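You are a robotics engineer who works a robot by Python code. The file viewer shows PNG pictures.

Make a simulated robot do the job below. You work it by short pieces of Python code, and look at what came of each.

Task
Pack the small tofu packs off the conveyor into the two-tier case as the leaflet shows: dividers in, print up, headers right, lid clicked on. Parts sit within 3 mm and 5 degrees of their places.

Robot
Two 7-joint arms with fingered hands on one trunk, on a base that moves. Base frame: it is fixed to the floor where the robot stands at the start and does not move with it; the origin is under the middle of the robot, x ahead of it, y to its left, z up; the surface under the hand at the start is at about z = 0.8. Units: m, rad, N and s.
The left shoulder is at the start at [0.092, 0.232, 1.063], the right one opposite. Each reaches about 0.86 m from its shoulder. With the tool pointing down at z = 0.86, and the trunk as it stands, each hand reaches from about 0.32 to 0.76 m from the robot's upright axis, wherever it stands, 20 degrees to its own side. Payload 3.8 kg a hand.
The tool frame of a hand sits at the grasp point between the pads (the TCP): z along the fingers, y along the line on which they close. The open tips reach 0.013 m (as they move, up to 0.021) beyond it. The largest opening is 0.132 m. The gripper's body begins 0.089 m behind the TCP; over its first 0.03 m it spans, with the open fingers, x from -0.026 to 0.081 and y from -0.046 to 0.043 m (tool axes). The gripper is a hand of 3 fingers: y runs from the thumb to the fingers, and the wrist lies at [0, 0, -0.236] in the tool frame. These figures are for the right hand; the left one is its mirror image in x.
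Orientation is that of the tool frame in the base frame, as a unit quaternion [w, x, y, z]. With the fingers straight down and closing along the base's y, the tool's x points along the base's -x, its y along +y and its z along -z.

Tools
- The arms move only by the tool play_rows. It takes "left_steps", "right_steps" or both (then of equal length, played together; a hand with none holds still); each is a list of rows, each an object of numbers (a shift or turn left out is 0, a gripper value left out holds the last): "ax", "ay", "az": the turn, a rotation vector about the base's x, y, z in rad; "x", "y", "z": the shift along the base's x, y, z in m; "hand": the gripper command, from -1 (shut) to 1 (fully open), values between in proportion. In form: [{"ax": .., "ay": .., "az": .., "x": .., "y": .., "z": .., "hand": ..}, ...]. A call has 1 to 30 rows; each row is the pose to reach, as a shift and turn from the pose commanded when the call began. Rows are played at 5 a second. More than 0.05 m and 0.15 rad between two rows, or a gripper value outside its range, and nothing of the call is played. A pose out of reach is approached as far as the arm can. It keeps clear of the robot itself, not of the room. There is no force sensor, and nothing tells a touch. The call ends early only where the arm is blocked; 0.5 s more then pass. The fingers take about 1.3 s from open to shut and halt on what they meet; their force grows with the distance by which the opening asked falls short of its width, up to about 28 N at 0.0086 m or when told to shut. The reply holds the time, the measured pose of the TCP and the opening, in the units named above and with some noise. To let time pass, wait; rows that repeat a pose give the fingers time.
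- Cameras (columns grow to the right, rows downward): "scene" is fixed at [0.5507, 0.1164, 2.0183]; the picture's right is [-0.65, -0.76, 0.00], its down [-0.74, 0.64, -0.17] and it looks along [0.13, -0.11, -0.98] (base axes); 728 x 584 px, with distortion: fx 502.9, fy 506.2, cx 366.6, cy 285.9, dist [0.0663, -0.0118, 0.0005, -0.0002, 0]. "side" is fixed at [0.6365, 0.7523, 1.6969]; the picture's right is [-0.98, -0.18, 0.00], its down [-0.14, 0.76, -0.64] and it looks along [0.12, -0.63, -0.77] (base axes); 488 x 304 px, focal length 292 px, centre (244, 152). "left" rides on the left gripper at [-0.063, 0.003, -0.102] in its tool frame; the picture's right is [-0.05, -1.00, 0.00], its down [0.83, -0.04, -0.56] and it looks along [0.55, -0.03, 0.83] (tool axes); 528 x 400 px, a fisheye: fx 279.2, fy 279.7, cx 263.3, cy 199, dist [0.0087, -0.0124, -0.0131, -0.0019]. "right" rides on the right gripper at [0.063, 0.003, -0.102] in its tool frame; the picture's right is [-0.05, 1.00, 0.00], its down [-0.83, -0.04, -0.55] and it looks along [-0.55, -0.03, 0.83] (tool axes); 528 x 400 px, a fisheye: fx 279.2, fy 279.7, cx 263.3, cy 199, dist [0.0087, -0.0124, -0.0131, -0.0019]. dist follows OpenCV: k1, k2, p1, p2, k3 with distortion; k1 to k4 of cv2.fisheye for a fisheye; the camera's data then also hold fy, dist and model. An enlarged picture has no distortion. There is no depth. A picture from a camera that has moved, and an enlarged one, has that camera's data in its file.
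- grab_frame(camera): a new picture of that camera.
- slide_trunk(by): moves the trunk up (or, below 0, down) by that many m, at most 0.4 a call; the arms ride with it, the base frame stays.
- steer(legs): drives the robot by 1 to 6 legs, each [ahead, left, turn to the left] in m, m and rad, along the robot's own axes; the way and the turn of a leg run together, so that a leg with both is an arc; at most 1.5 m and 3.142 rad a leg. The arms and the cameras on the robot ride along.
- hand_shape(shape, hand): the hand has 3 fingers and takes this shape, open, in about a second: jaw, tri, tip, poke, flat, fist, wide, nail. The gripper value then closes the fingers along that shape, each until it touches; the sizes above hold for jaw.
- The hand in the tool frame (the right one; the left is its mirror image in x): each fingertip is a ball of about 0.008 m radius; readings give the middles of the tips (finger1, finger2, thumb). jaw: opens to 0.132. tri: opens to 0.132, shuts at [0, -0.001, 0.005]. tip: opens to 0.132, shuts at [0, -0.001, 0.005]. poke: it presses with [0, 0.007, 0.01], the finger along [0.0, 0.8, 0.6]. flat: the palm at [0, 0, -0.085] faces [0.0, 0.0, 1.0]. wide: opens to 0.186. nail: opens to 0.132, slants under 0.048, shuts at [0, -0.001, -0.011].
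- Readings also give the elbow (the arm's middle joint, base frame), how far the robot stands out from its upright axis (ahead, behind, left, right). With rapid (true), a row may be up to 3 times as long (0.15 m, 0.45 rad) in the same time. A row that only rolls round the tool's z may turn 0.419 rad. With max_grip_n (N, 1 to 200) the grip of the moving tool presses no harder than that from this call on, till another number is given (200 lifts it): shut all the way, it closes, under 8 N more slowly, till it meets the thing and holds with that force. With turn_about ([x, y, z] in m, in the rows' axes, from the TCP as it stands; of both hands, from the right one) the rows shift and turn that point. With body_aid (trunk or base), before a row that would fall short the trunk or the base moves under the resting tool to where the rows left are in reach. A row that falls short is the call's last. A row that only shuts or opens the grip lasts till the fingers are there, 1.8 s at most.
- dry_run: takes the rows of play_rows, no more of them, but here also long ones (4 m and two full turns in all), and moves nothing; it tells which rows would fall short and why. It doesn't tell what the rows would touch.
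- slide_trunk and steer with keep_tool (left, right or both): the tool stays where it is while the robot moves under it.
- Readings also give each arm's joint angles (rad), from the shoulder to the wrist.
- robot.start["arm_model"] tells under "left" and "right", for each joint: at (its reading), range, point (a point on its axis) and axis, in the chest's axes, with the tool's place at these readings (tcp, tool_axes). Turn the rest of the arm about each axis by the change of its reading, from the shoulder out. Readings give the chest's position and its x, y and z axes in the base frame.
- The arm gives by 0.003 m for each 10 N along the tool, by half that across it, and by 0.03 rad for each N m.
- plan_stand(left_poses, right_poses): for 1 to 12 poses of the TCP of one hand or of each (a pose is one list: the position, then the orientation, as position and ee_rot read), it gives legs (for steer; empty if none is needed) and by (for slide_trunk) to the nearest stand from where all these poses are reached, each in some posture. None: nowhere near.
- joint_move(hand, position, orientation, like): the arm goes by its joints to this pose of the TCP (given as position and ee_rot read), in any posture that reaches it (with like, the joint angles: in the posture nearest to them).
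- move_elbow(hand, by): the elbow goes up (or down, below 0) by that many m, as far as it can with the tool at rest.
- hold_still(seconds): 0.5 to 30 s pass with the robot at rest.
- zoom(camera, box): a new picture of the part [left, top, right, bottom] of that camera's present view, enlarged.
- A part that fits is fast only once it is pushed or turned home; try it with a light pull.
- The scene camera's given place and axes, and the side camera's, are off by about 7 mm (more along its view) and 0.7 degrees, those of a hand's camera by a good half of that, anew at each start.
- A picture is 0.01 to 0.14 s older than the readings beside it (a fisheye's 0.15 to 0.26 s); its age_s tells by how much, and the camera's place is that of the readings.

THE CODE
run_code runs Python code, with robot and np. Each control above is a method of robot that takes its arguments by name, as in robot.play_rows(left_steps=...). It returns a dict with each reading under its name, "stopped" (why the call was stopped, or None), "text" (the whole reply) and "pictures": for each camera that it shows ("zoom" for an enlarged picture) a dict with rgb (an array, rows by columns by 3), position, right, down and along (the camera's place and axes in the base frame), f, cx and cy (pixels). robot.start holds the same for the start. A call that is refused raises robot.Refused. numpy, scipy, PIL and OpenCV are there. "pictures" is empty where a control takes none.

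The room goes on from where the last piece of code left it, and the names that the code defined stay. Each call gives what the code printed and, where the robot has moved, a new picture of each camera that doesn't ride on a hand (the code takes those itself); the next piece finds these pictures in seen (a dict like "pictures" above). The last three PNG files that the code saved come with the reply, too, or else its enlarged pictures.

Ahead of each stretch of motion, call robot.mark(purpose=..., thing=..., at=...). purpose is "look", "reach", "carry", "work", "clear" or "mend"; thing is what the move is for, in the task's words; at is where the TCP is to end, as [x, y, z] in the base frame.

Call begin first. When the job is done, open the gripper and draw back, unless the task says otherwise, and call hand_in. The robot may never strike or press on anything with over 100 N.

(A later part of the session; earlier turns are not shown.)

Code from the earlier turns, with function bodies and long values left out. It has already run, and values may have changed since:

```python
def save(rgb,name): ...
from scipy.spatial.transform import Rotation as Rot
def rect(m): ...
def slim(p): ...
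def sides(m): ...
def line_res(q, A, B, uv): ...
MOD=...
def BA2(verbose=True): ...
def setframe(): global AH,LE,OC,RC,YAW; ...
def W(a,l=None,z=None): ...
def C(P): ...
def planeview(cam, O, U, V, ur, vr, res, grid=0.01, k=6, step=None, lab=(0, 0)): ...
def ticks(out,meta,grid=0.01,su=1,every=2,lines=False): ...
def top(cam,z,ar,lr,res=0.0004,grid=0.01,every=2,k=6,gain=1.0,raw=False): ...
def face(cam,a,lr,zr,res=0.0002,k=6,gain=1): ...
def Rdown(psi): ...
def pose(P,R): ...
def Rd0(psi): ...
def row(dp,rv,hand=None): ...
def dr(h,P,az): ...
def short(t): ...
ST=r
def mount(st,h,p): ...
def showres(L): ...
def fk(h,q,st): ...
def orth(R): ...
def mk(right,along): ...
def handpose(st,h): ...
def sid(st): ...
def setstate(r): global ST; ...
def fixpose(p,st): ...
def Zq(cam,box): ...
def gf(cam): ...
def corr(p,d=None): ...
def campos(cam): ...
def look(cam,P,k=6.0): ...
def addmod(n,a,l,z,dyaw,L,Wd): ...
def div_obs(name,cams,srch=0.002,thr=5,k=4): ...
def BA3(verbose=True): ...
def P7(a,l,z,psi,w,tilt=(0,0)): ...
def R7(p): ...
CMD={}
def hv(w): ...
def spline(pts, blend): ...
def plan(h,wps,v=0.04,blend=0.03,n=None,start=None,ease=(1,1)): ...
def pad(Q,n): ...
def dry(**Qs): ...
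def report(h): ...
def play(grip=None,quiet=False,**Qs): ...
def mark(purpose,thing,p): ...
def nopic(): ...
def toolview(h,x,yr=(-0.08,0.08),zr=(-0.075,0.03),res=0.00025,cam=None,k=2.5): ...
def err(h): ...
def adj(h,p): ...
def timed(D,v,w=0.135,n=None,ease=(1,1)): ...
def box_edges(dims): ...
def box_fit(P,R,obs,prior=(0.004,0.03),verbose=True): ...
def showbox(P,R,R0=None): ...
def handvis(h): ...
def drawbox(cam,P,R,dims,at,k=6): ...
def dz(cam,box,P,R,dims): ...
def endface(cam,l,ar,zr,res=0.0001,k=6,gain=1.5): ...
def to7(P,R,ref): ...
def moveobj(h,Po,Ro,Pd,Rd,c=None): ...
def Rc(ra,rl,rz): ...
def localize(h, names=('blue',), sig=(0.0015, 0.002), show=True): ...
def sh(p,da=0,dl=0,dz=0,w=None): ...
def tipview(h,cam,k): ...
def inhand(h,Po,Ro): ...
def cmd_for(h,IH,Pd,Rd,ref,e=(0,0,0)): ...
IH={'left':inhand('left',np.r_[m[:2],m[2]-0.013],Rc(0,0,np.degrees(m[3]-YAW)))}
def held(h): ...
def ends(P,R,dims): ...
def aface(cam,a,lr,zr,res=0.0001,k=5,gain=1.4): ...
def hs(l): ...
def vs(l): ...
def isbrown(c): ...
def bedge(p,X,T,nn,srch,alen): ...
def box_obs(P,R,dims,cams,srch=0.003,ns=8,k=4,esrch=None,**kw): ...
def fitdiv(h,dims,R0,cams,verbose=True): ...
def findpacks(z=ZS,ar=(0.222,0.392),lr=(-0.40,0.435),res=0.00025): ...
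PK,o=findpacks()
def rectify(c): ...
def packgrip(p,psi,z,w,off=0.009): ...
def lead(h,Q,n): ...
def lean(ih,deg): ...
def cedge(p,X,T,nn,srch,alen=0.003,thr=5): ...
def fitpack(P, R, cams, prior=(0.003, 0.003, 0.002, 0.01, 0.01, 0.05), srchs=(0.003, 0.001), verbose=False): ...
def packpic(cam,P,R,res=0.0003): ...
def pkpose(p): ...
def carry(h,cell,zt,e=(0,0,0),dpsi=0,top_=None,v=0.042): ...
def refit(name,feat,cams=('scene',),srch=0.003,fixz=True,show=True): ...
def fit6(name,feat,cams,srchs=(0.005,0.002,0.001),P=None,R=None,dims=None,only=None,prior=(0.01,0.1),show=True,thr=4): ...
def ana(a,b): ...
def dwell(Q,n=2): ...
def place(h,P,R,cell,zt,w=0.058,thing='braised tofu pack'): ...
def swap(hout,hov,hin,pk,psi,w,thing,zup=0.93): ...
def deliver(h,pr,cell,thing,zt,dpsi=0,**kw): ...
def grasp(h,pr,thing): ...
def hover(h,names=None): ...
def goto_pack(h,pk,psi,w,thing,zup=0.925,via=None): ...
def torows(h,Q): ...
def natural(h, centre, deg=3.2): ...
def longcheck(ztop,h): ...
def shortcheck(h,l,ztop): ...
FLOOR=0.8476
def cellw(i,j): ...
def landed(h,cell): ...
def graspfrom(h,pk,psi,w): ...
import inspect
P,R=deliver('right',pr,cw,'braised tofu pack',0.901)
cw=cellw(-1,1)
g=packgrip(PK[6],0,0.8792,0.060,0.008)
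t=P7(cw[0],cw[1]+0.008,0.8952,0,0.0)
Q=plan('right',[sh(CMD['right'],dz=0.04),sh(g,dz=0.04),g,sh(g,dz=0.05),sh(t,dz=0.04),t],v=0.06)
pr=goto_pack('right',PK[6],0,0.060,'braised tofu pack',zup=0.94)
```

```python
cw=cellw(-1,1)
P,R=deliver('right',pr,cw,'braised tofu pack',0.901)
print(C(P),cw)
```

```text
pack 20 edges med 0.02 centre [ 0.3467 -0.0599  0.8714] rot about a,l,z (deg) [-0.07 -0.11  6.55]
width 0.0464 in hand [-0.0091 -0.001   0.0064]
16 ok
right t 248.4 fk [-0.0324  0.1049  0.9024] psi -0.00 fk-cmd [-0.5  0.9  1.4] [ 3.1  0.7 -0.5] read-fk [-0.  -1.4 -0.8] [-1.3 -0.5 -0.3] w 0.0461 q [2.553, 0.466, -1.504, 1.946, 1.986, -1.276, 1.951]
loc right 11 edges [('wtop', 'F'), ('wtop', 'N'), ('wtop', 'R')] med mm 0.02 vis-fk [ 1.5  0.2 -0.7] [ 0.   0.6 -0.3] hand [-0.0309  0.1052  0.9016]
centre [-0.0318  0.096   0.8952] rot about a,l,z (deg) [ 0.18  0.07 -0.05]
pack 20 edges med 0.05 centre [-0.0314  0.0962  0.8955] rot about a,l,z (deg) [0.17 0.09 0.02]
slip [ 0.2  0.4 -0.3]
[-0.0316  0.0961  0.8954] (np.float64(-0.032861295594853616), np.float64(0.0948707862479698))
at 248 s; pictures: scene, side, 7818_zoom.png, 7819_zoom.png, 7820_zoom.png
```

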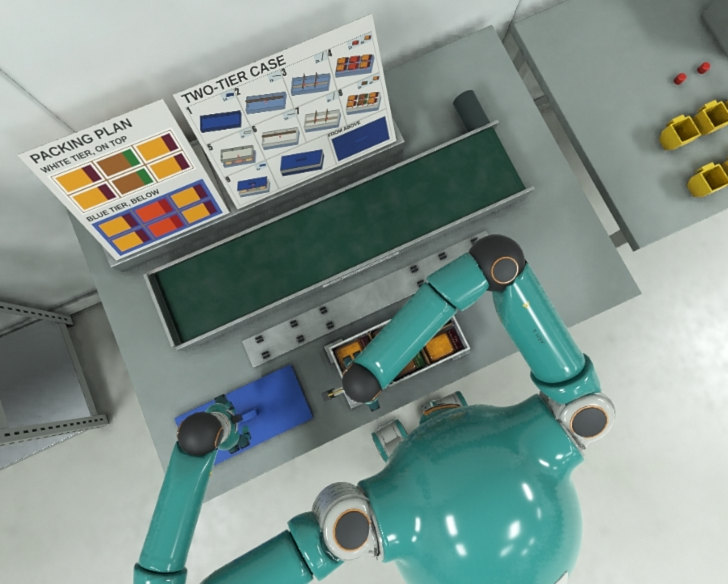

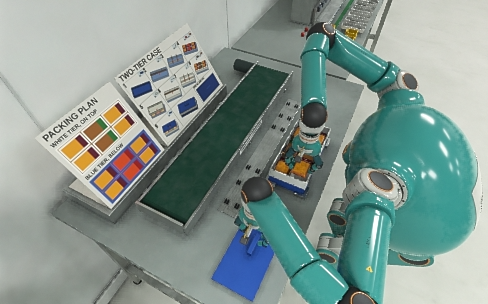

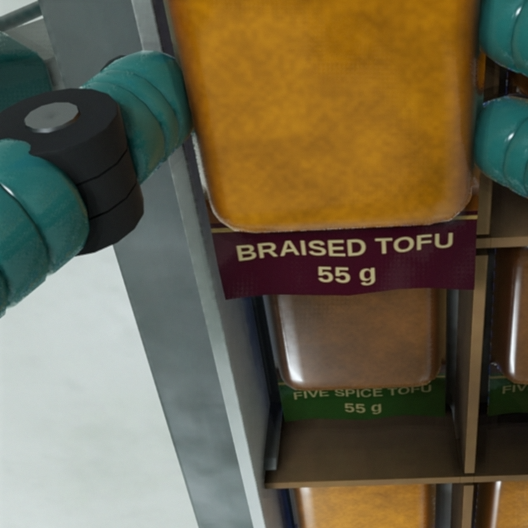

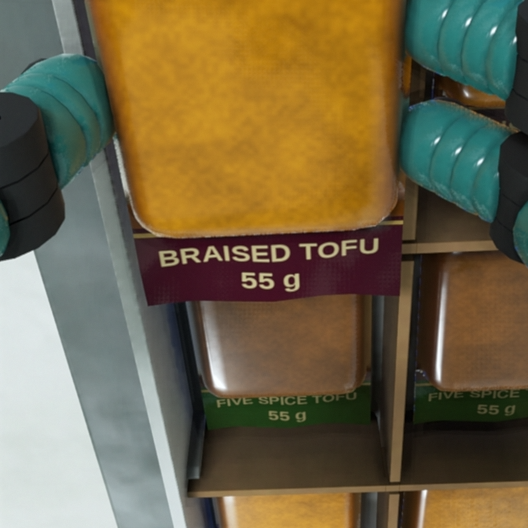

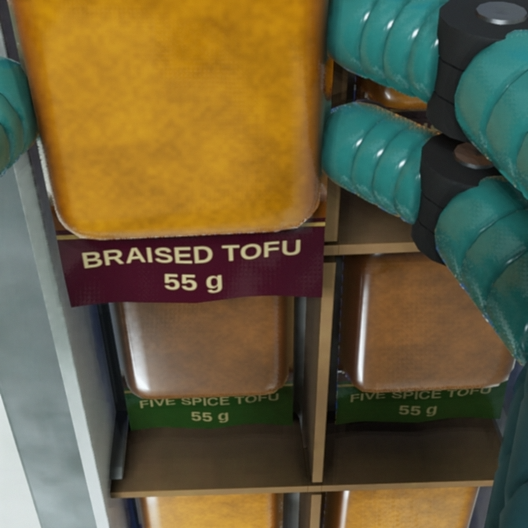

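```python
place('right',P,R,cw,0.8952)
save(landed('right',cw),'l.png')
```

```text
right t 249.8 fk [-0.034   0.1039  0.8963] psi -0.02 fk-cmd [-0.9  1.1  1.8] [ 3.9  1.1 -0.2] read-fk [ 1.6 -1.8 -0.7] [-2.2 -0.9 -0.2] w 0.0569 q [2.545, 0.463, -1.511, 1.958, 1.972, -1.265, 1.963]
loc right 9 edges [('wtop', 'F'), ('wtop', 'N'), ('wtop', 'R')] med mm 0.02 vis-fk [ 1.6 -0.3 -1. ] [-0.1  0.1  0.2] hand [-0.0324  0.1036  0.8953]
at 250 s; pictures: scene, side, l.png
```

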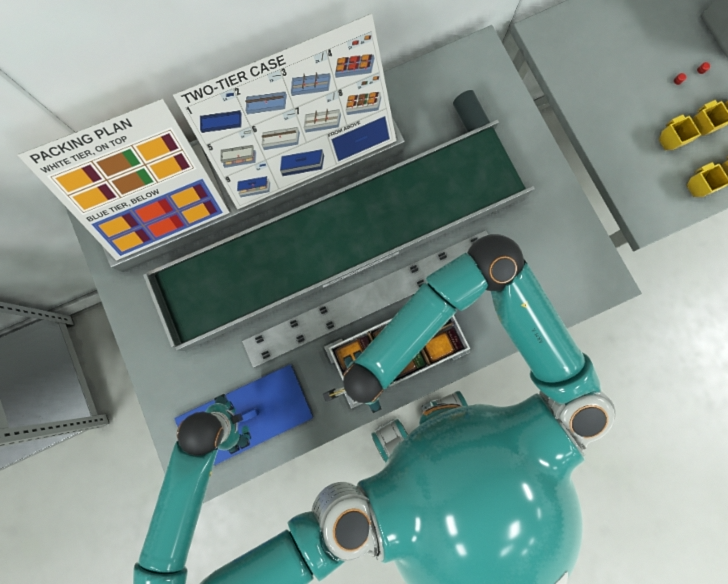

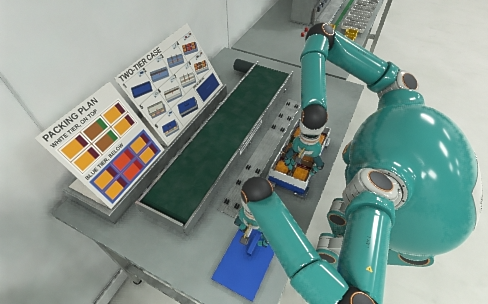

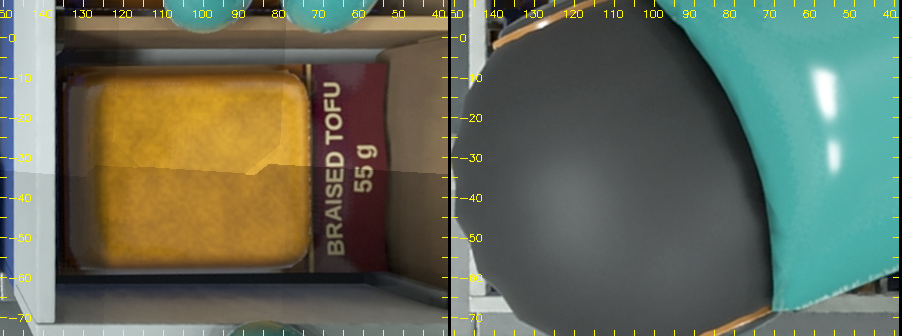

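```python
refit('lid','blue',('scene','side'),fixz=False)
print(MOD['lid'], CMD['left'], C(CMD['left'][:3]))
report('left')
L=localize('left',('lid',),sig=(0.002,0.002))
lc=C(MOD['lid'][:3])
ims=[top(c,0.827,(lc[0]-0.03,lc[0]+0.03),(lc[1]-0.055,lc[1]+0.055),0.0002,0.005,2,k=2.5 if c=='left' else 6,gain=1.3) for c in('left','scene','side')]
save(vs([hs(ims[:2]),ims[2]]),'l.png')
p=gf('left'); save(p['rgb'],'m.png')
```

```text
lid 18 [('scene', 'F'), ('scene', 'L'), ('scene', 'N'), ('side', 'F')] [0.0084 0.3917 0.8075] yaw -0.07 med 0.04
[ 0.6735  0.3942  0.8075 -0.2941  0.2906  0.1353] [0.6732 0.3939 0.885  2.8463 0.     0.     0.032 ] [0.0082 0.3913 0.885 ]
left t 249.8 fk [0.0079 0.3919 0.8856] psi 179.86 fk-cmd [-0.3  0.6  0.6] [ 0.3 -3.3  1.9] read-fk [-0.1  0.7  1. ] [-1.5  1.7 -2. ] w 0.0331 q [2.251, 2.147, -1.665, 2.349, -1.335, 1.511, 0.648]
loc left 12 edges [('lid', 'F'), ('lid', 'N'), ('lid', 'R')] med mm 0.02 vis-fk [-1.2  0.9 -2. ] [-0.2 -0.2 -0.3] hand [0.0067 0.3928 0.8837]
at 250 s; pictures: l.png, m.png
```

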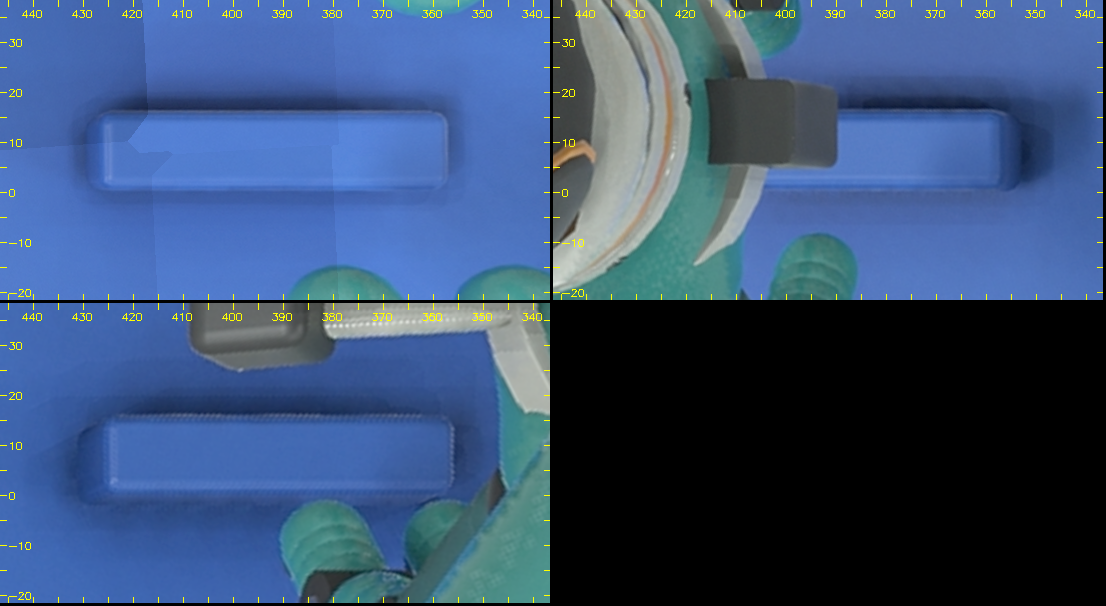

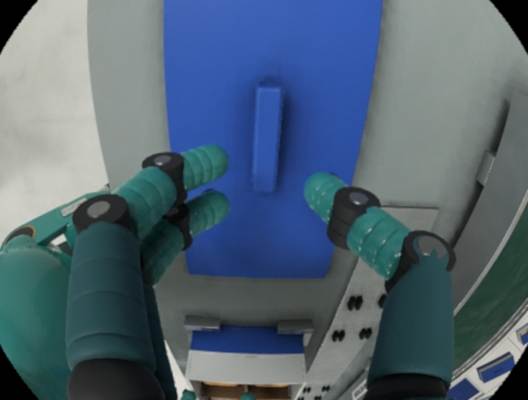

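```python
c=CMD['right'].copy()
t=P7(0.07,-0.30,0.96,0,0.058)
Q=plan('right',[sh(c,dz=0.05),P7(0.045,-0.12,0.96,0,0.058),t],v=0.045,blend=[0.03,0.06],ease=(1,2))
d=dry(right=Q); print(len(Q),d); assert d=='ok'
mark('clear','braised tofu pack',t); play(right=Q)
refit('wtop','lum',('scene','side'),fixz=False)
im=top('scene',FLOOR+0.009,(-0.072,0.072),(-0.15,0.15),0.0002,0.005,2,gain=1.2); save(im,'t.png')
print({k:v for k,v in ST.items() if 'left' in k})
```

```text
13 ok
right t 252.6 fk [ 0.0695 -0.2988  0.9591] psi 0.00 fk-cmd [-0.5  1.2 -0.9] [ 3.6  3.7 -0.1] read-fk [-0.5  0.1  1.2] [ 0.4 -1.7 -0.8] w 0.0572 q [2.309, 1.77, -1.435, 2.19, 1.99, -1.655, 0.941]
wtop 33 [('scene', 'F'), ('scene', 'L'), ('scene', 'N'), ('scene', 'R'), ('side', 'F'), ('side', 'R')] [-0.0004  0.0001  0.8811] yaw 0.03 med 0.05
{'left_position': [0.6732, 0.3953, 0.8866], 'left_ee_rot': [0.001, -0.596, 0.803, 0.0], 'left_gripper_width': 0.0331, 'left_shape': 'jaw', 'left_fingertips': [[-0.0122, 0.0246, 0.0057], [0.0124, 0.0242, 0.005], [-0.0005, -0.0253, 0.0036]], 'left_joint angles': [2.257, 2.15, -1.66, 2.349, -1.33, 1.518, 0.648], 'left_elbow': [0.4716, 0.6206, 1.1286], 'trunk travel left (down, up)': [-0.35, 0.132]}
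at 253 s; pictures: scene, side, t.png
```

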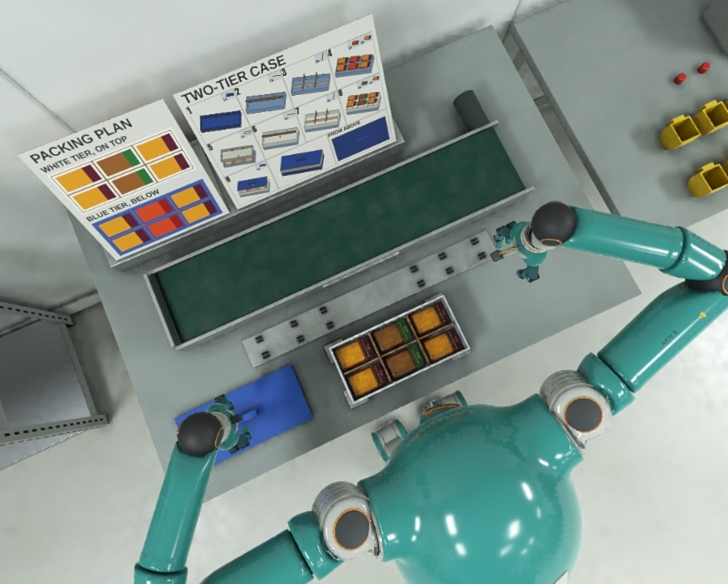

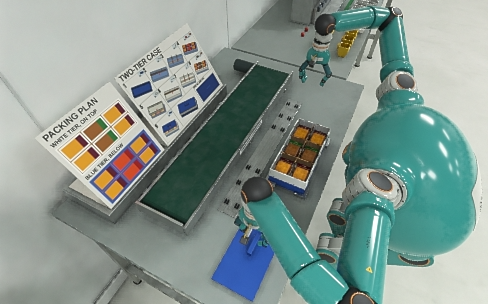

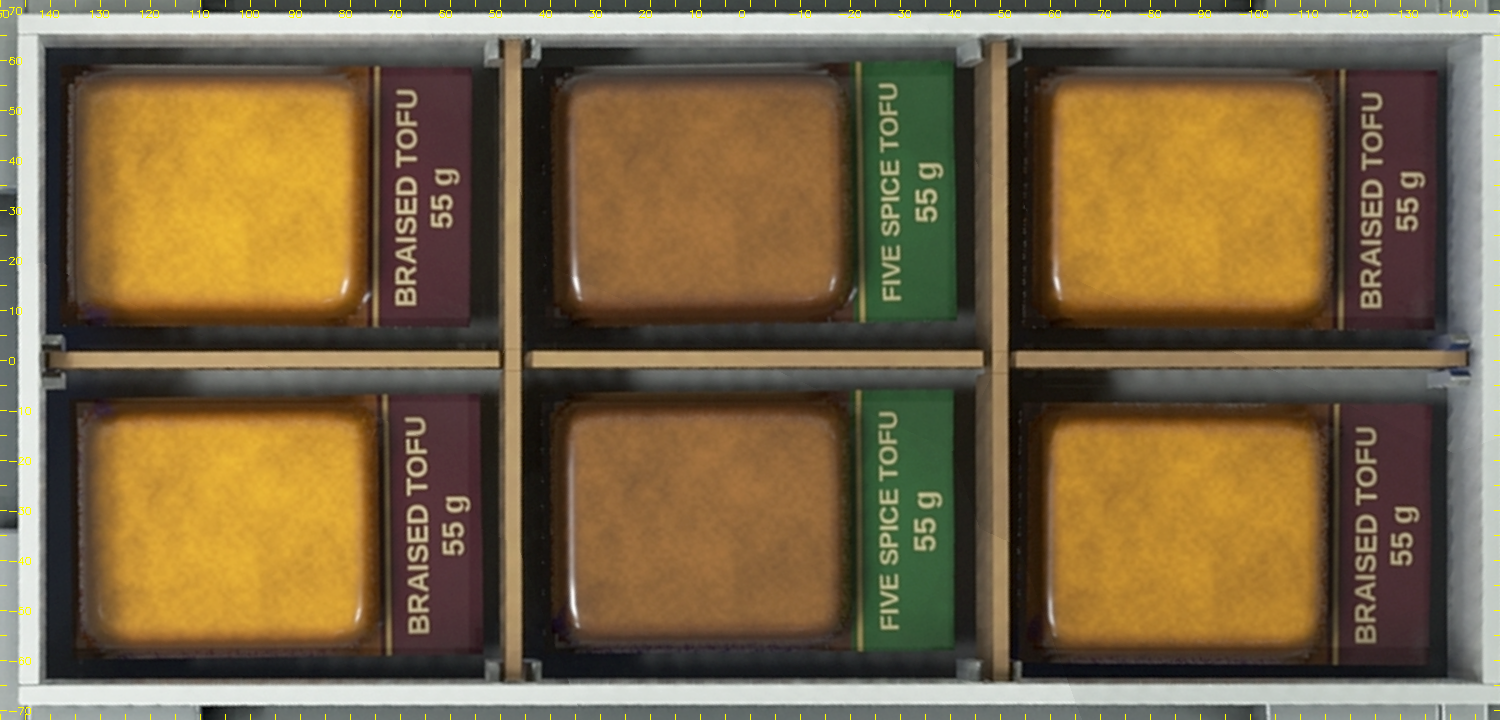

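```python
r1=robot.zoom(camera='scene',box=[15,95,235,271]); a=r1['pictures']['zoom']['rgb']
r2=robot.zoom(camera='scene',box=[170,10,410,202]); b=r2['pictures']['zoom']['rgb']
r3=robot.zoom(camera='scene',box=[225,115,395,215]); c_=r3['pictures']['zoom']['rgb']
save(a,'a.png'); save(b,'b.png'); save(c_,'c.png')
```

```text
at 253 s; pictures: a.png, b.png, c.png
```

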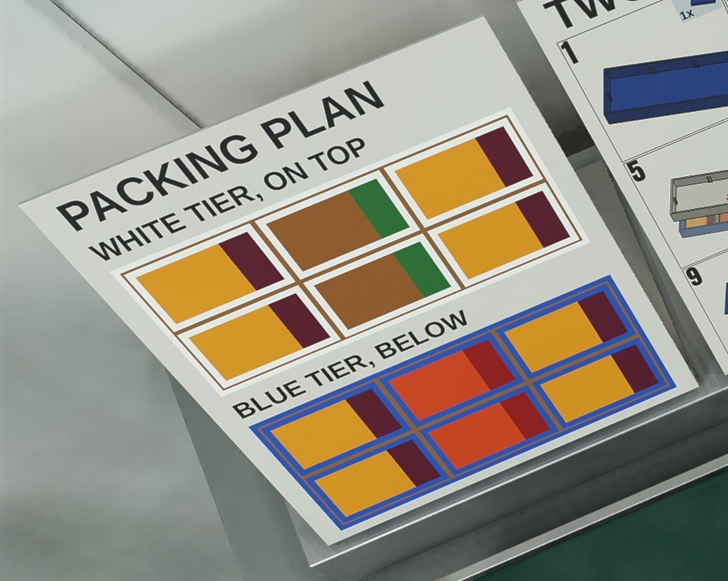

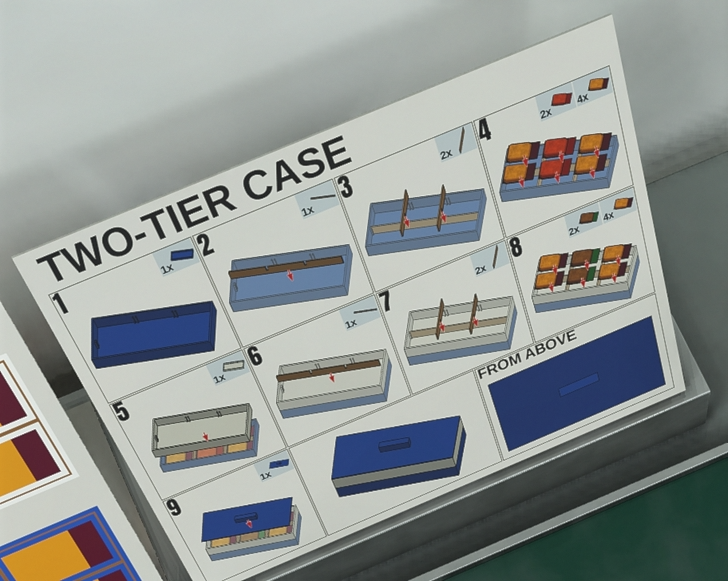

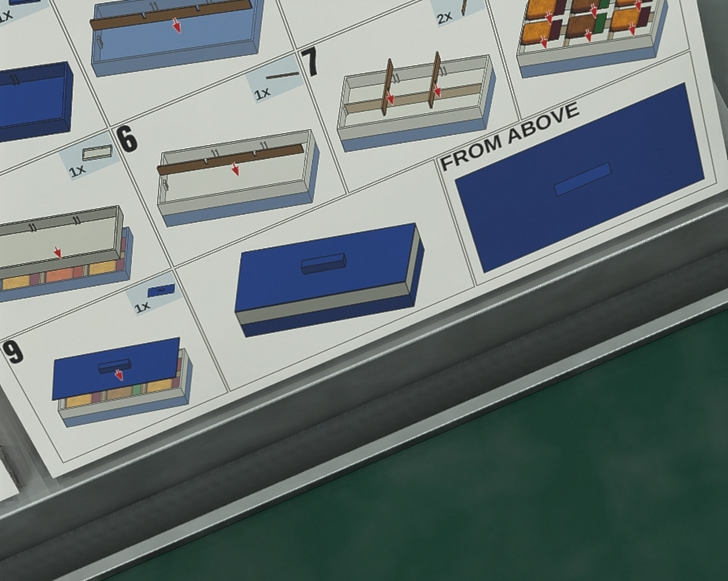

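```python
Pl,Rl=fit6('lid','blue',('scene','side'),srchs=(0.003,0.001))
print(MOD['wtop'],MOD['blue'],MOD['lid'])
lc=C(Pl)
e1=endface('side',lc[1]+0.1453,(lc[0]-0.075,lc[0]+0.075),(0.785,0.82))
e2=endface('side',0.1453,(-0.075,0.075),(0.79,0.895))
save(vs([e1,e2]),'e.png')
print(C(campos('side')),C(campos('scene')))
```

```text
scene F [-0.   0.  -0.  -0.   0.  -0.   0.   0.1]; scene N [ 0.  -0.  -0.  -0.   0.1  0.1 -0. ]; scene L [0.]; side F [ 0. -0.  0. -0. -0.]
sd [ 0.3  0.6  4.3 10.6 72.6  1.2]
centre [0.0084 0.3918 0.8078] rot about a,l,z (deg) [ 0.01  0.65 -0.1 ]
[ 0.5519  0.0218  0.8811 -0.2924  0.2906  0.1353] [ 0.5523  0.0216  0.843  -0.2929  0.2907  0.1353] [ 0.6735  0.3942  0.8075 -0.2941  0.2906  0.1353]
[-0.1335  0.7267  1.6987] [-0.028   0.0966  2.027 ]
at 253 s; pictures: e.png
```

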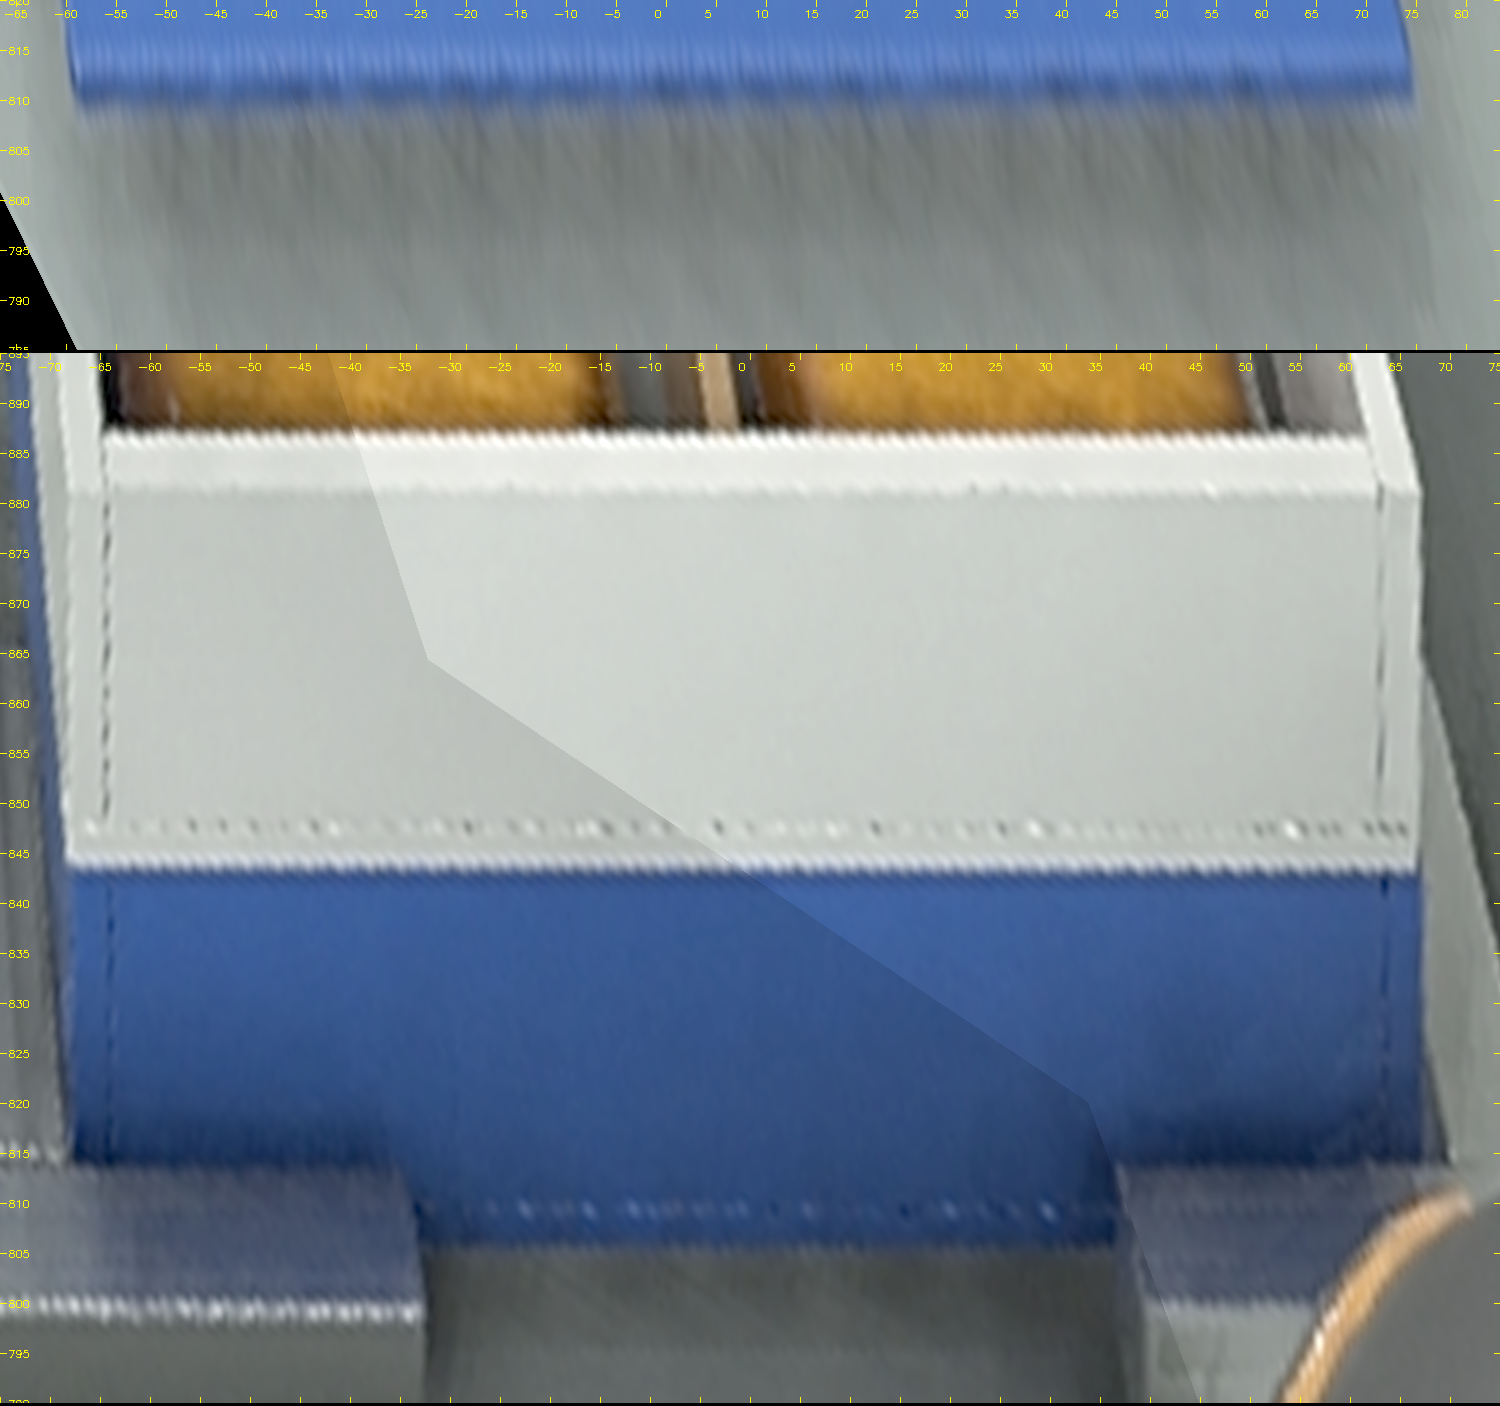

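```python
MOD['lid'][2]=0.809
refit('lid','blue',('scene','side'),fixz=True)
L=localize('left',('lid',),sig=(0.002,0.002))
Ph,Rh=handvis('left'); c=CMD['left'].copy()
lc=C(MOD['lid'][:3]); tgt=W(lc[0],lc[1],0.8238)
t=c.copy(); t[:3]+=tgt-Ph
print(C(t[:3]))
Q=dwell(plan('left',[t],v=0.025,ease=(1,2)),1); d=dry(left=Q); print(len(Q),d); assert d=='ok'
mark('reach','lid',t); play(left=Q)
L=localize('left',('lid',),sig=(0.002,0.002))
p=gf('left'); save(p['rgb'],'m.png'); print(ST['left_fingertips'])
```

```text
lid 18 [('scene', 'F'), ('scene', 'L'), ('scene', 'N'), ('side', 'F')] [0.0083 0.3911 0.809 ] yaw -0.03 med 0.14
loc left 12 edges [('lid', 'F'), ('lid', 'N'), ('lid', 'R')] med mm 0.01 vis-fk [-0.8 -0.1  0. ] [-0.1 -0.3 -0.2] hand [0.0066 0.3922 0.8851]
[0.0099 0.3902 0.8237]
6 ok
left t 253.9 fk [0.0088 0.3904 0.8231] psi 179.86 fk-cmd [-1.1  0.2 -0.6] [ 0.7 -2.2 -0.2] read-fk [ 0.6 -1.2  1.2] [-0.3 -0.6  1.7] w 0.0331 q [2.117, 2.105, -1.766, 2.375, -1.478, 1.312, 0.677]
loc left 13 edges [('lid', 'F'), ('lid', 'N'), ('lid', 'R')] med mm 0.03 vis-fk [-0.4  0.1  1.7] [-0.6 -0.5  1.6] hand [0.0084 0.3906 0.8248]
[[-0.0122, 0.0246, 0.0057], [0.0124, 0.0242, 0.005], [-0.0005, -0.0253, 0.0036]]
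at 254 s; pictures: scene, side, m.png
```

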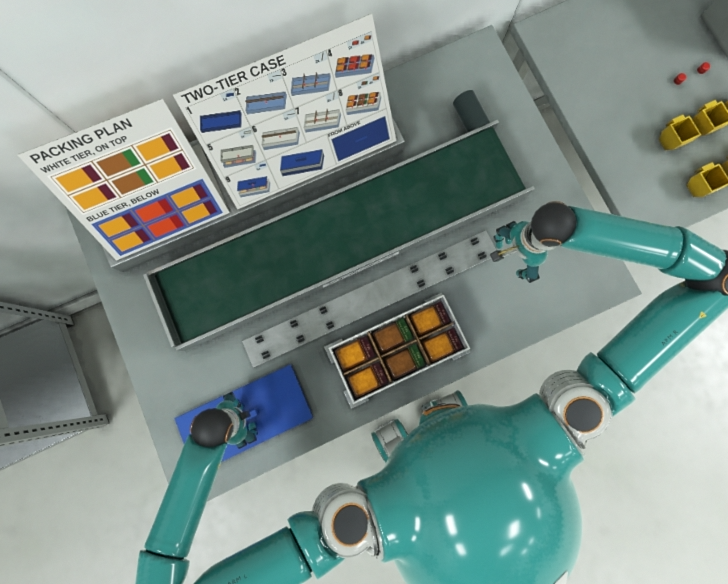

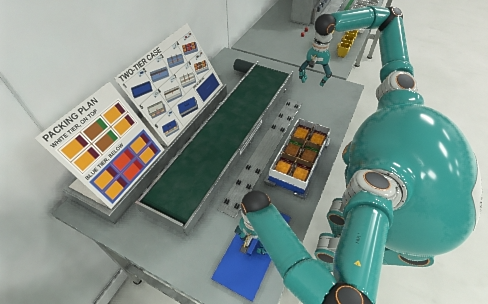

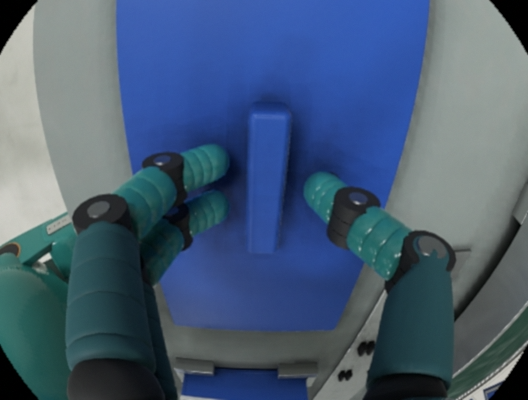

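```python
c=sh(CMD['left'],w=0)
mark('reach','lid',c); play(left=np.array([c]),grip=25)
print(ST['left_fingertips'])
Pl,Rl=fit6('lid','blue',('scene','side','left'),srchs=(0.003,0.001))
p=gf('left'); save(p['rgb'],'m.png')
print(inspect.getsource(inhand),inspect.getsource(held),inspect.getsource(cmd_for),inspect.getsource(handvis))
```

```text
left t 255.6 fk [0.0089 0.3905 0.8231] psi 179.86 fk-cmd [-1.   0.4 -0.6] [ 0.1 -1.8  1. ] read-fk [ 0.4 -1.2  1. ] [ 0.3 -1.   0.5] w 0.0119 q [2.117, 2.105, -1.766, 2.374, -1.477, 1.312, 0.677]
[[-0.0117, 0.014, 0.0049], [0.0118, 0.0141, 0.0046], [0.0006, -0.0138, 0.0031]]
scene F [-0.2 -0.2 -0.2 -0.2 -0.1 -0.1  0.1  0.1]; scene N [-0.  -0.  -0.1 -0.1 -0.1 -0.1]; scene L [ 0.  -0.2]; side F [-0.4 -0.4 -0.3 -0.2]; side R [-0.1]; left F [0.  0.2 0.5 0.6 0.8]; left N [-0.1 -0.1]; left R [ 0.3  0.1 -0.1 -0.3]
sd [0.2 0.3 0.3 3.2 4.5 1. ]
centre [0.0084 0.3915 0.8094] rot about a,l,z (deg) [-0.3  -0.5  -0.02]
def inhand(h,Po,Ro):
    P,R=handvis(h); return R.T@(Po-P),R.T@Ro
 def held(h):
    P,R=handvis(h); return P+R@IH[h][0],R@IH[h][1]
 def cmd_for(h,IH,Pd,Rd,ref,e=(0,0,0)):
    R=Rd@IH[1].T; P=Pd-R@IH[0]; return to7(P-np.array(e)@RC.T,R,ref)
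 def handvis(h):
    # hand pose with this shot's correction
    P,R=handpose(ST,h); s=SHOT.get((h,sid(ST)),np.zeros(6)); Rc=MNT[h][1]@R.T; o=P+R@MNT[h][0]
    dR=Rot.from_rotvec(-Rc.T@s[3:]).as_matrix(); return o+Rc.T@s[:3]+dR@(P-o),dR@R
at 256 s; pictures: scene, side, m.png
```

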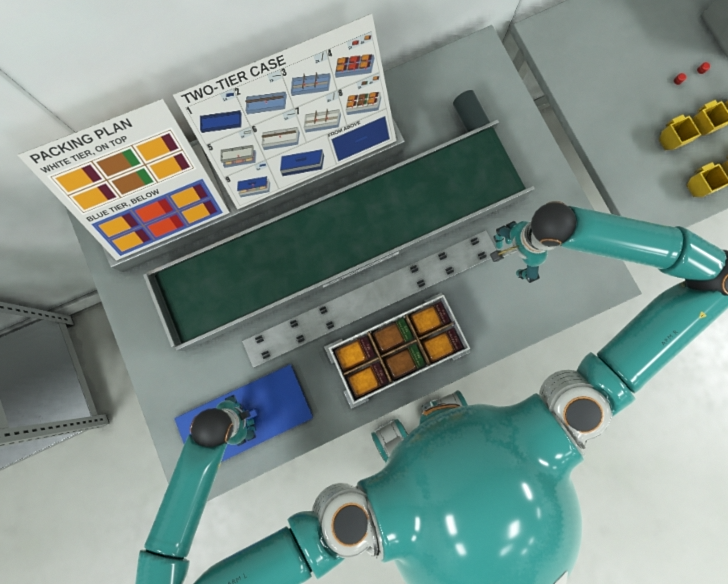

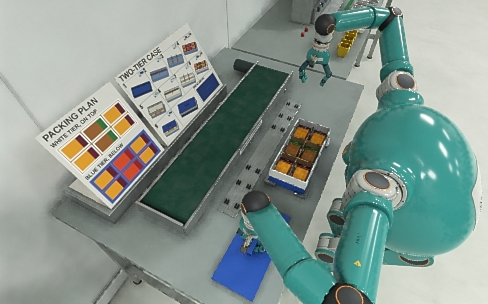

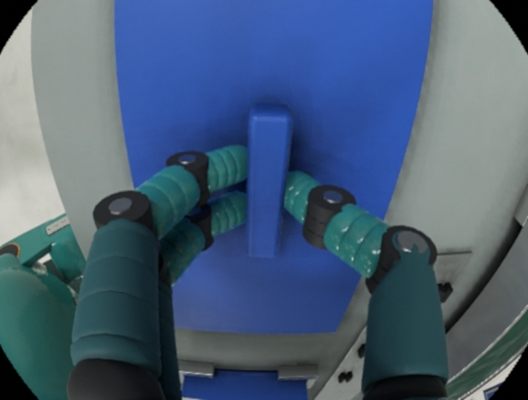

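```python
MOD['lid'][:2]=Pl[:2]; MOD['lid'][2]=0.809
L=localize('left',('lid',),sig=(0.002,0.002))
Rl0=Rot.from_rotvec([0,0,MOD['lid'][3]]).as_matrix()
IH['left']=inhand('left',MOD['lid'][:3],Rl0); print(IH['left'][0])
wt=C(MOD['wtop'][:3]); Rw=Rot.from_rotvec([0,0,MOD['wtop'][3]]).as_matrix()
c=CMD['left'].copy()
t=cmd_for('left',IH['left'],W(wt[0],wt[1],0.905),Rw,c)
up=sh(c,dz=0.055); via=P7(0.05,0.25,0.935,c[3]-YAW,0); ov=sh(t,dz=0.015)
Q=dwell(plan('left',[up,via,ov,t],v=0.036,blend=[0.035,0.08,0.03],ease=(2,2)))
print(len(Q)); print(np.round([C(q[:3]) for q in Q],3))
print(dry(left=Q))
print(dry(left=np.vstack([Q,[sh(t,dz=-0.035)]])))
```

```text
loc left 11 edges [('lid', 'F'), ('lid', 'N'), ('lid', 'R')] med mm 0.02 vis-fk [-0.7  0.6 -0.8] [0.  0.9 0.8] hand [0.0082 0.3911 0.8223]
[-0.0004 -0.0002  0.0133]
17
[[ 0.01   0.39   0.84 ]
 [ 0.012  0.382  0.873]
 [ 0.02   0.354  0.893]
 [ 0.029  0.323  0.906]
 [ 0.037  0.29   0.917]
 [ 0.041  0.256  0.926]
 [ 0.041  0.221  0.932]
 [ 0.037  0.186  0.934]
 [ 0.03   0.151  0.934]
 [ 0.023  0.116  0.934]
 [ 0.016  0.082  0.934]
 [ 0.009  0.047  0.934]
 [ 0.002  0.012  0.932]
 [-0.001 -0.     0.921]
 [-0.001 -0.     0.918]
 [-0.001 -0.     0.918]
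 [-0.001 -0.     0.918]]
ok
ok
at 256 s; pictures: scene, side, 8364_zoom.png, 8365_zoom.png, 8366_zoom.png
```

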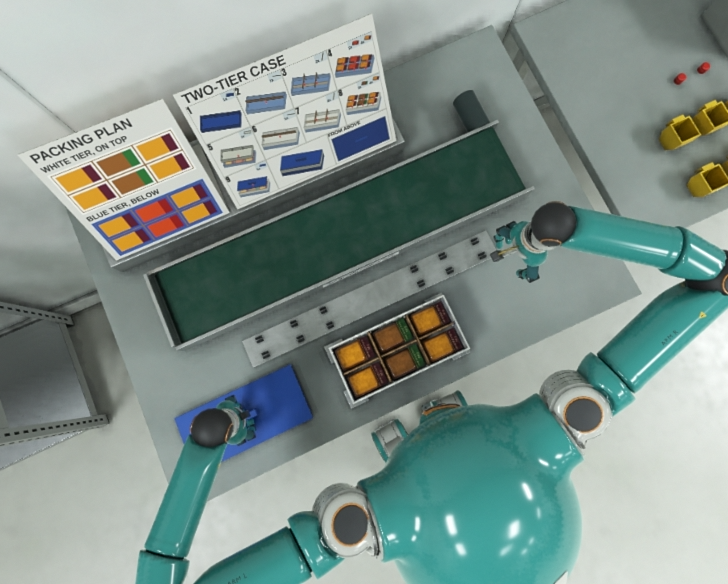

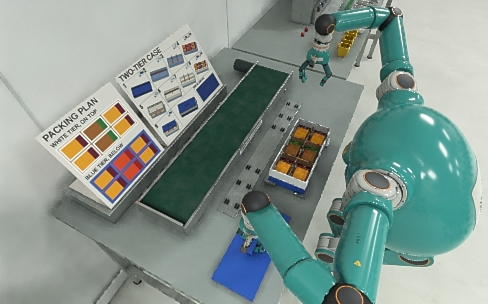

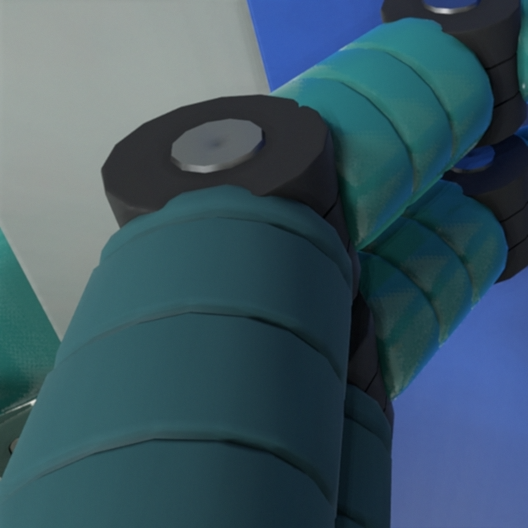

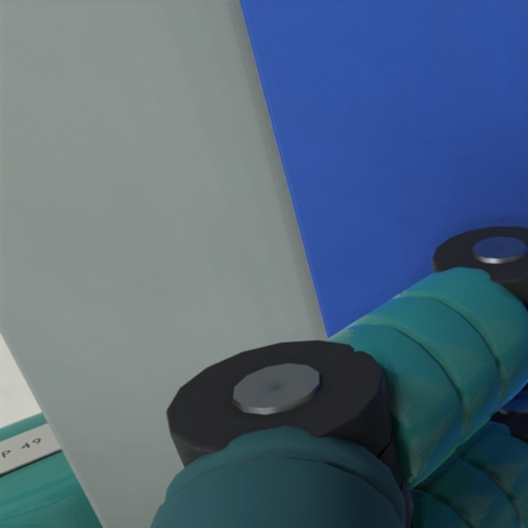

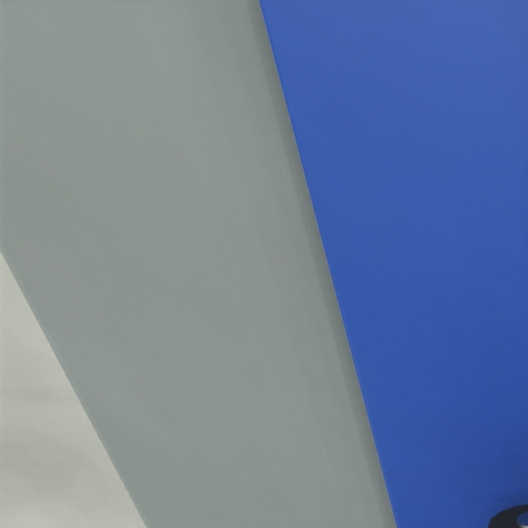

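```python
up=sh(c,dz=0.095); via=P7(0.045,0.24,0.94,c[3]-YAW,0); ov=sh(t,dz=0.016)
Q=dwell(plan('left',[up,via,ov,t],v=0.036,blend=[0.05,0.07,0.03],ease=(2,2)))
print(np.round([C(q[:3]) for q in Q[:8]],3)); d=dry(left=Q); assert d=='ok'
mark('carry','lid',t); play(left=Q)
P0,R0=held('left'); showbox(P0,R0)
Pl,Rl=fit6('lid','blue',('scene','side'),srchs=(0.005,0.002,0.001),P=P0,R=R0)
p=gf('left'); save(p['rgb'],'m.png')
save(endface('side',0.1453,(-0.075,0.075),(0.86,0.925)),'e.png')
```

```text
[[0.01  0.39  0.839]
 [0.01  0.39  0.874]
 [0.012 0.379 0.906]
 [0.019 0.351 0.924]
 [0.027 0.318 0.929]
 [0.034 0.284 0.933]
 [0.037 0.25  0.937]
 [0.037 0.215 0.938]]
left t 259.4 fk [-0.0011 -0.0022  0.9201] psi 180.02 fk-cmd [-0.4 -1.8  1.8] [-1.7 -1.7 -0.6] read-fk [ 2.8 -0.1 -0.6] [ 2.  -0.2 -0.5] w 0.0116 q [2.517, 0.81, -1.508, 2.169, -1.147, 1.321, 1.82]
centre [-0.0008 -0.0018  0.9068] rot about a,l,z (deg) [-0.1  -0.1  -0.01]
scene F [ 0.  -0.  -0.1 -0. ]; scene N [-0.2 -0.   0.   0.1 -0.   0.1 -0.  -0. ]; scene L [-0.1  0. ]; scene R [-0.1 -0.  -0.   0. ]; side F [0.]; side R [0.]
sd [ 0.1  0.2  0.6  7.9 14.4  1. ]
centre [ 0.0005 -0.001   0.9041] rot about a,l,z (deg) [-0.78 -1.02 -0.2 ]
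at 259 s; pictures: scene, side, m.png, e.png
```

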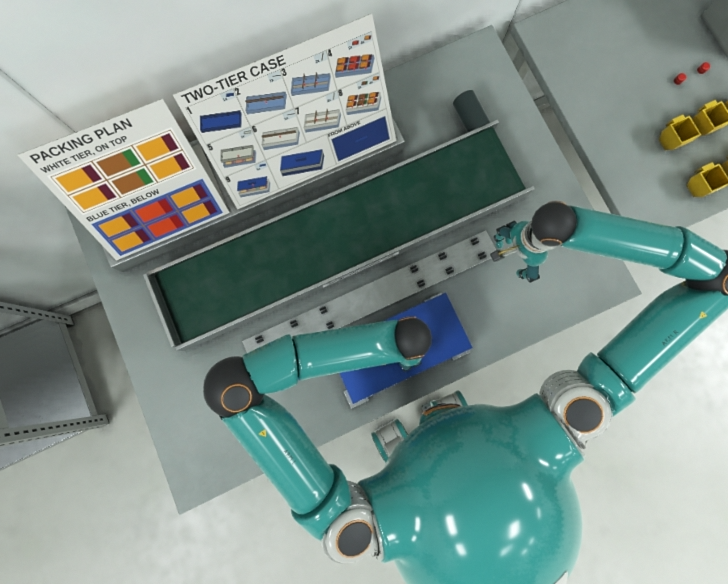

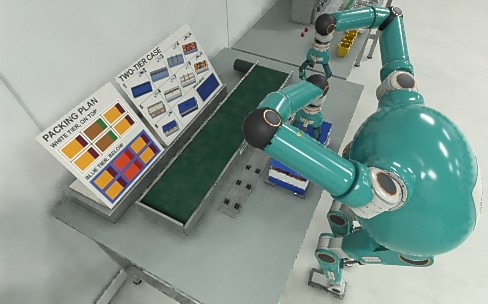

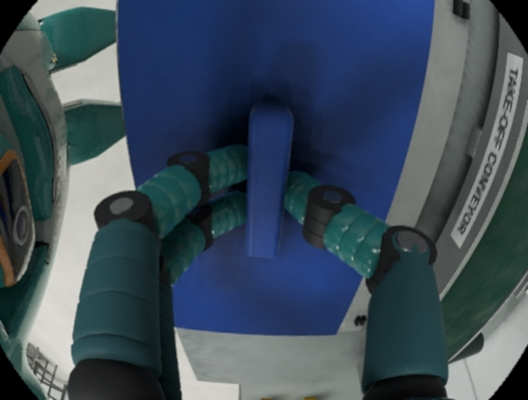

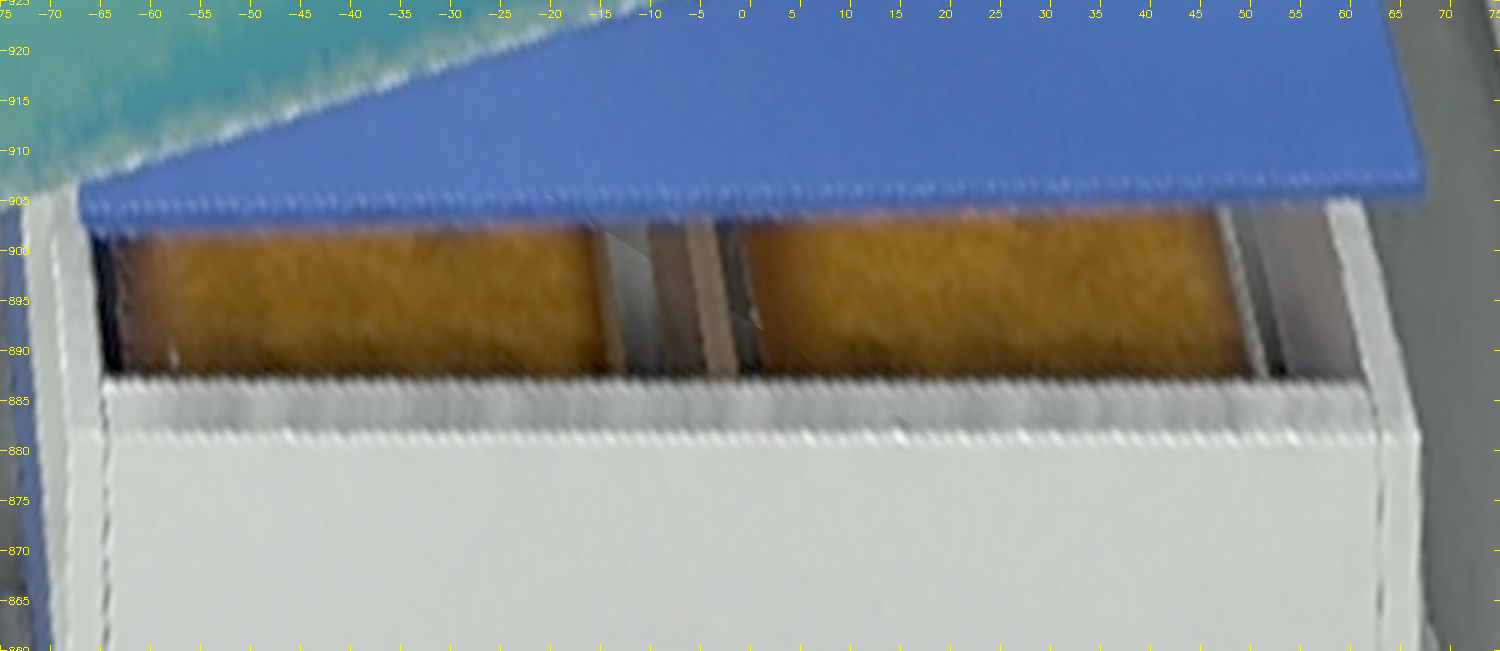

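```python
Pa,Ra=fit6('lid','blue',('left',),srchs=(0.003,0.001),P=Pl,R=Rl)
Pb,Rb=fit6('lid','blue',('scene','side'),srchs=(0.002,0.001),P=Pl,R=Ra,prior=(0.01,0.002))
ims=[top('scene',0.9045,(a0-0.012,a0+0.012),(l0-0.012,l0+0.012),0.0001,0.005,1,gain=1.2) for a0 in(0.0675,-0.0675) for l0 in(0.145,-0.145)]
save(hs(ims),'t.png')
```

```text
left F [-0.1  0.   0.   0.   0.  -0.1]; left N [-0.   0.2 -0.2]; left R [-0.  0. -0.  0.]
sd [0.3 0.8 0.2 2.8 3.9 1.7]
centre [-0.0004 -0.0053  0.9064] rot about a,l,z (deg) [-0.03 -1.49  0.21]
scene F [-0.1 -0.2 -0.1 -0.1]; scene N [-0.   0.  -0.   0.  -0.2 -0.2 -0.2 -0.3]; scene L [-0.1 -0. ]; scene R [-0.1 -0.  -0.1 -0.1]; side F [-0.6]; side R [0.5]
sd [0.1 0.2 0.8 2.9 2.1 1.2]
centre [ 0.0004 -0.001   0.9054] rot about a,l,z (deg) [-0.13 -1.45 -0.14]
at 259 s; pictures: t.png
```

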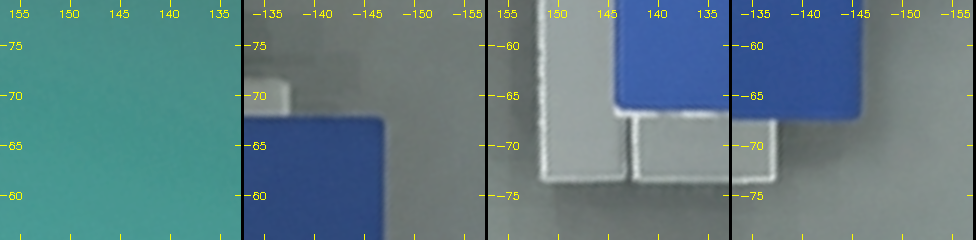

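```python
Po=W(0.0004,-0.0010,0.9058); Ro=Rc(-0.3,-1.45,-0.2); showbox(Po,Ro)
c=CMD['left'].copy()
t=moveobj('left',Po,Ro,W(wt[0],wt[1]-0.0001,0.8928),RC)
Q=dwell(np.array([c+(t-c)*0.55,c+(t-c)*0.92,t]),1); d=dry(left=Q); assert d=='ok'
mark('carry','lid',t); play(left=Q)
Pl,Rl=fit6('lid','blue',('scene','side'),srchs=(0.002,0.001),P=W(wt[0],wt[1],0.8928),R=RC.copy(),prior=(0.01,0.004))
Pa,Ra=fit6('lid','blue',('left',),srchs=(0.003,0.001),P=Pl,R=Rl)
ims=[top('scene',0.8925,(a0-0.012,a0+0.012),(l0-0.012,l0+0.012),0.0001,0.005,1,gain=1.2) for a0 in(0.0675,-0.0675) for l0 in(0.145,-0.145)]
save(vs([endface('side',0.1453,(-0.075,0.075),(0.87,0.905)),hs(ims)]),'e.png')
```

```text
centre [ 0.0004 -0.001   0.9058] rot about a,l,z (deg) [-0.3  -1.45 -0.2 ]
left t 260.3 fk [-0.0022 -0.0001  0.9073] psi 180.22 fk-cmd [-1.  -0.6  2. ] [ 1.6 -1.8  0.8] read-fk [ 0.7  1.6 -0. ] [ 0.9  1.4 -1.1] w 0.0116 q [2.489, 0.803, -1.524, 2.169, -1.157, 1.311, 1.819]
scene F [-0.1 -0.1  0.   0.1]; scene N [-0.  -0.  -0.1  0.1 -0.1  0.  -0.1 -0.1]; scene L [-0.1  0.1]; scene R [ 0.  -0.1 -0.1 -0. ]; side F [-0.2]; side R [0.1]
sd [0.1 0.2 0.7 4.5 4.2 1. ]
centre [-0.0013  0.0009  0.8921] rot about a,l,z (deg) [-0.19  0.1   0.08]
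left F [-0.  0.  0.  0. -0. -0.]; left N [-0.   0.2 -0.1]; left R [-0.  0. -0. -0.]
sd [0.3 0.8 0.2 2.8 3.9 1.6]
centre [-0.0018 -0.0029  0.8936] rot about a,l,z (deg) [ 0.42 -0.07  0.52]
at 260 s; pictures: scene, side, e.png
```

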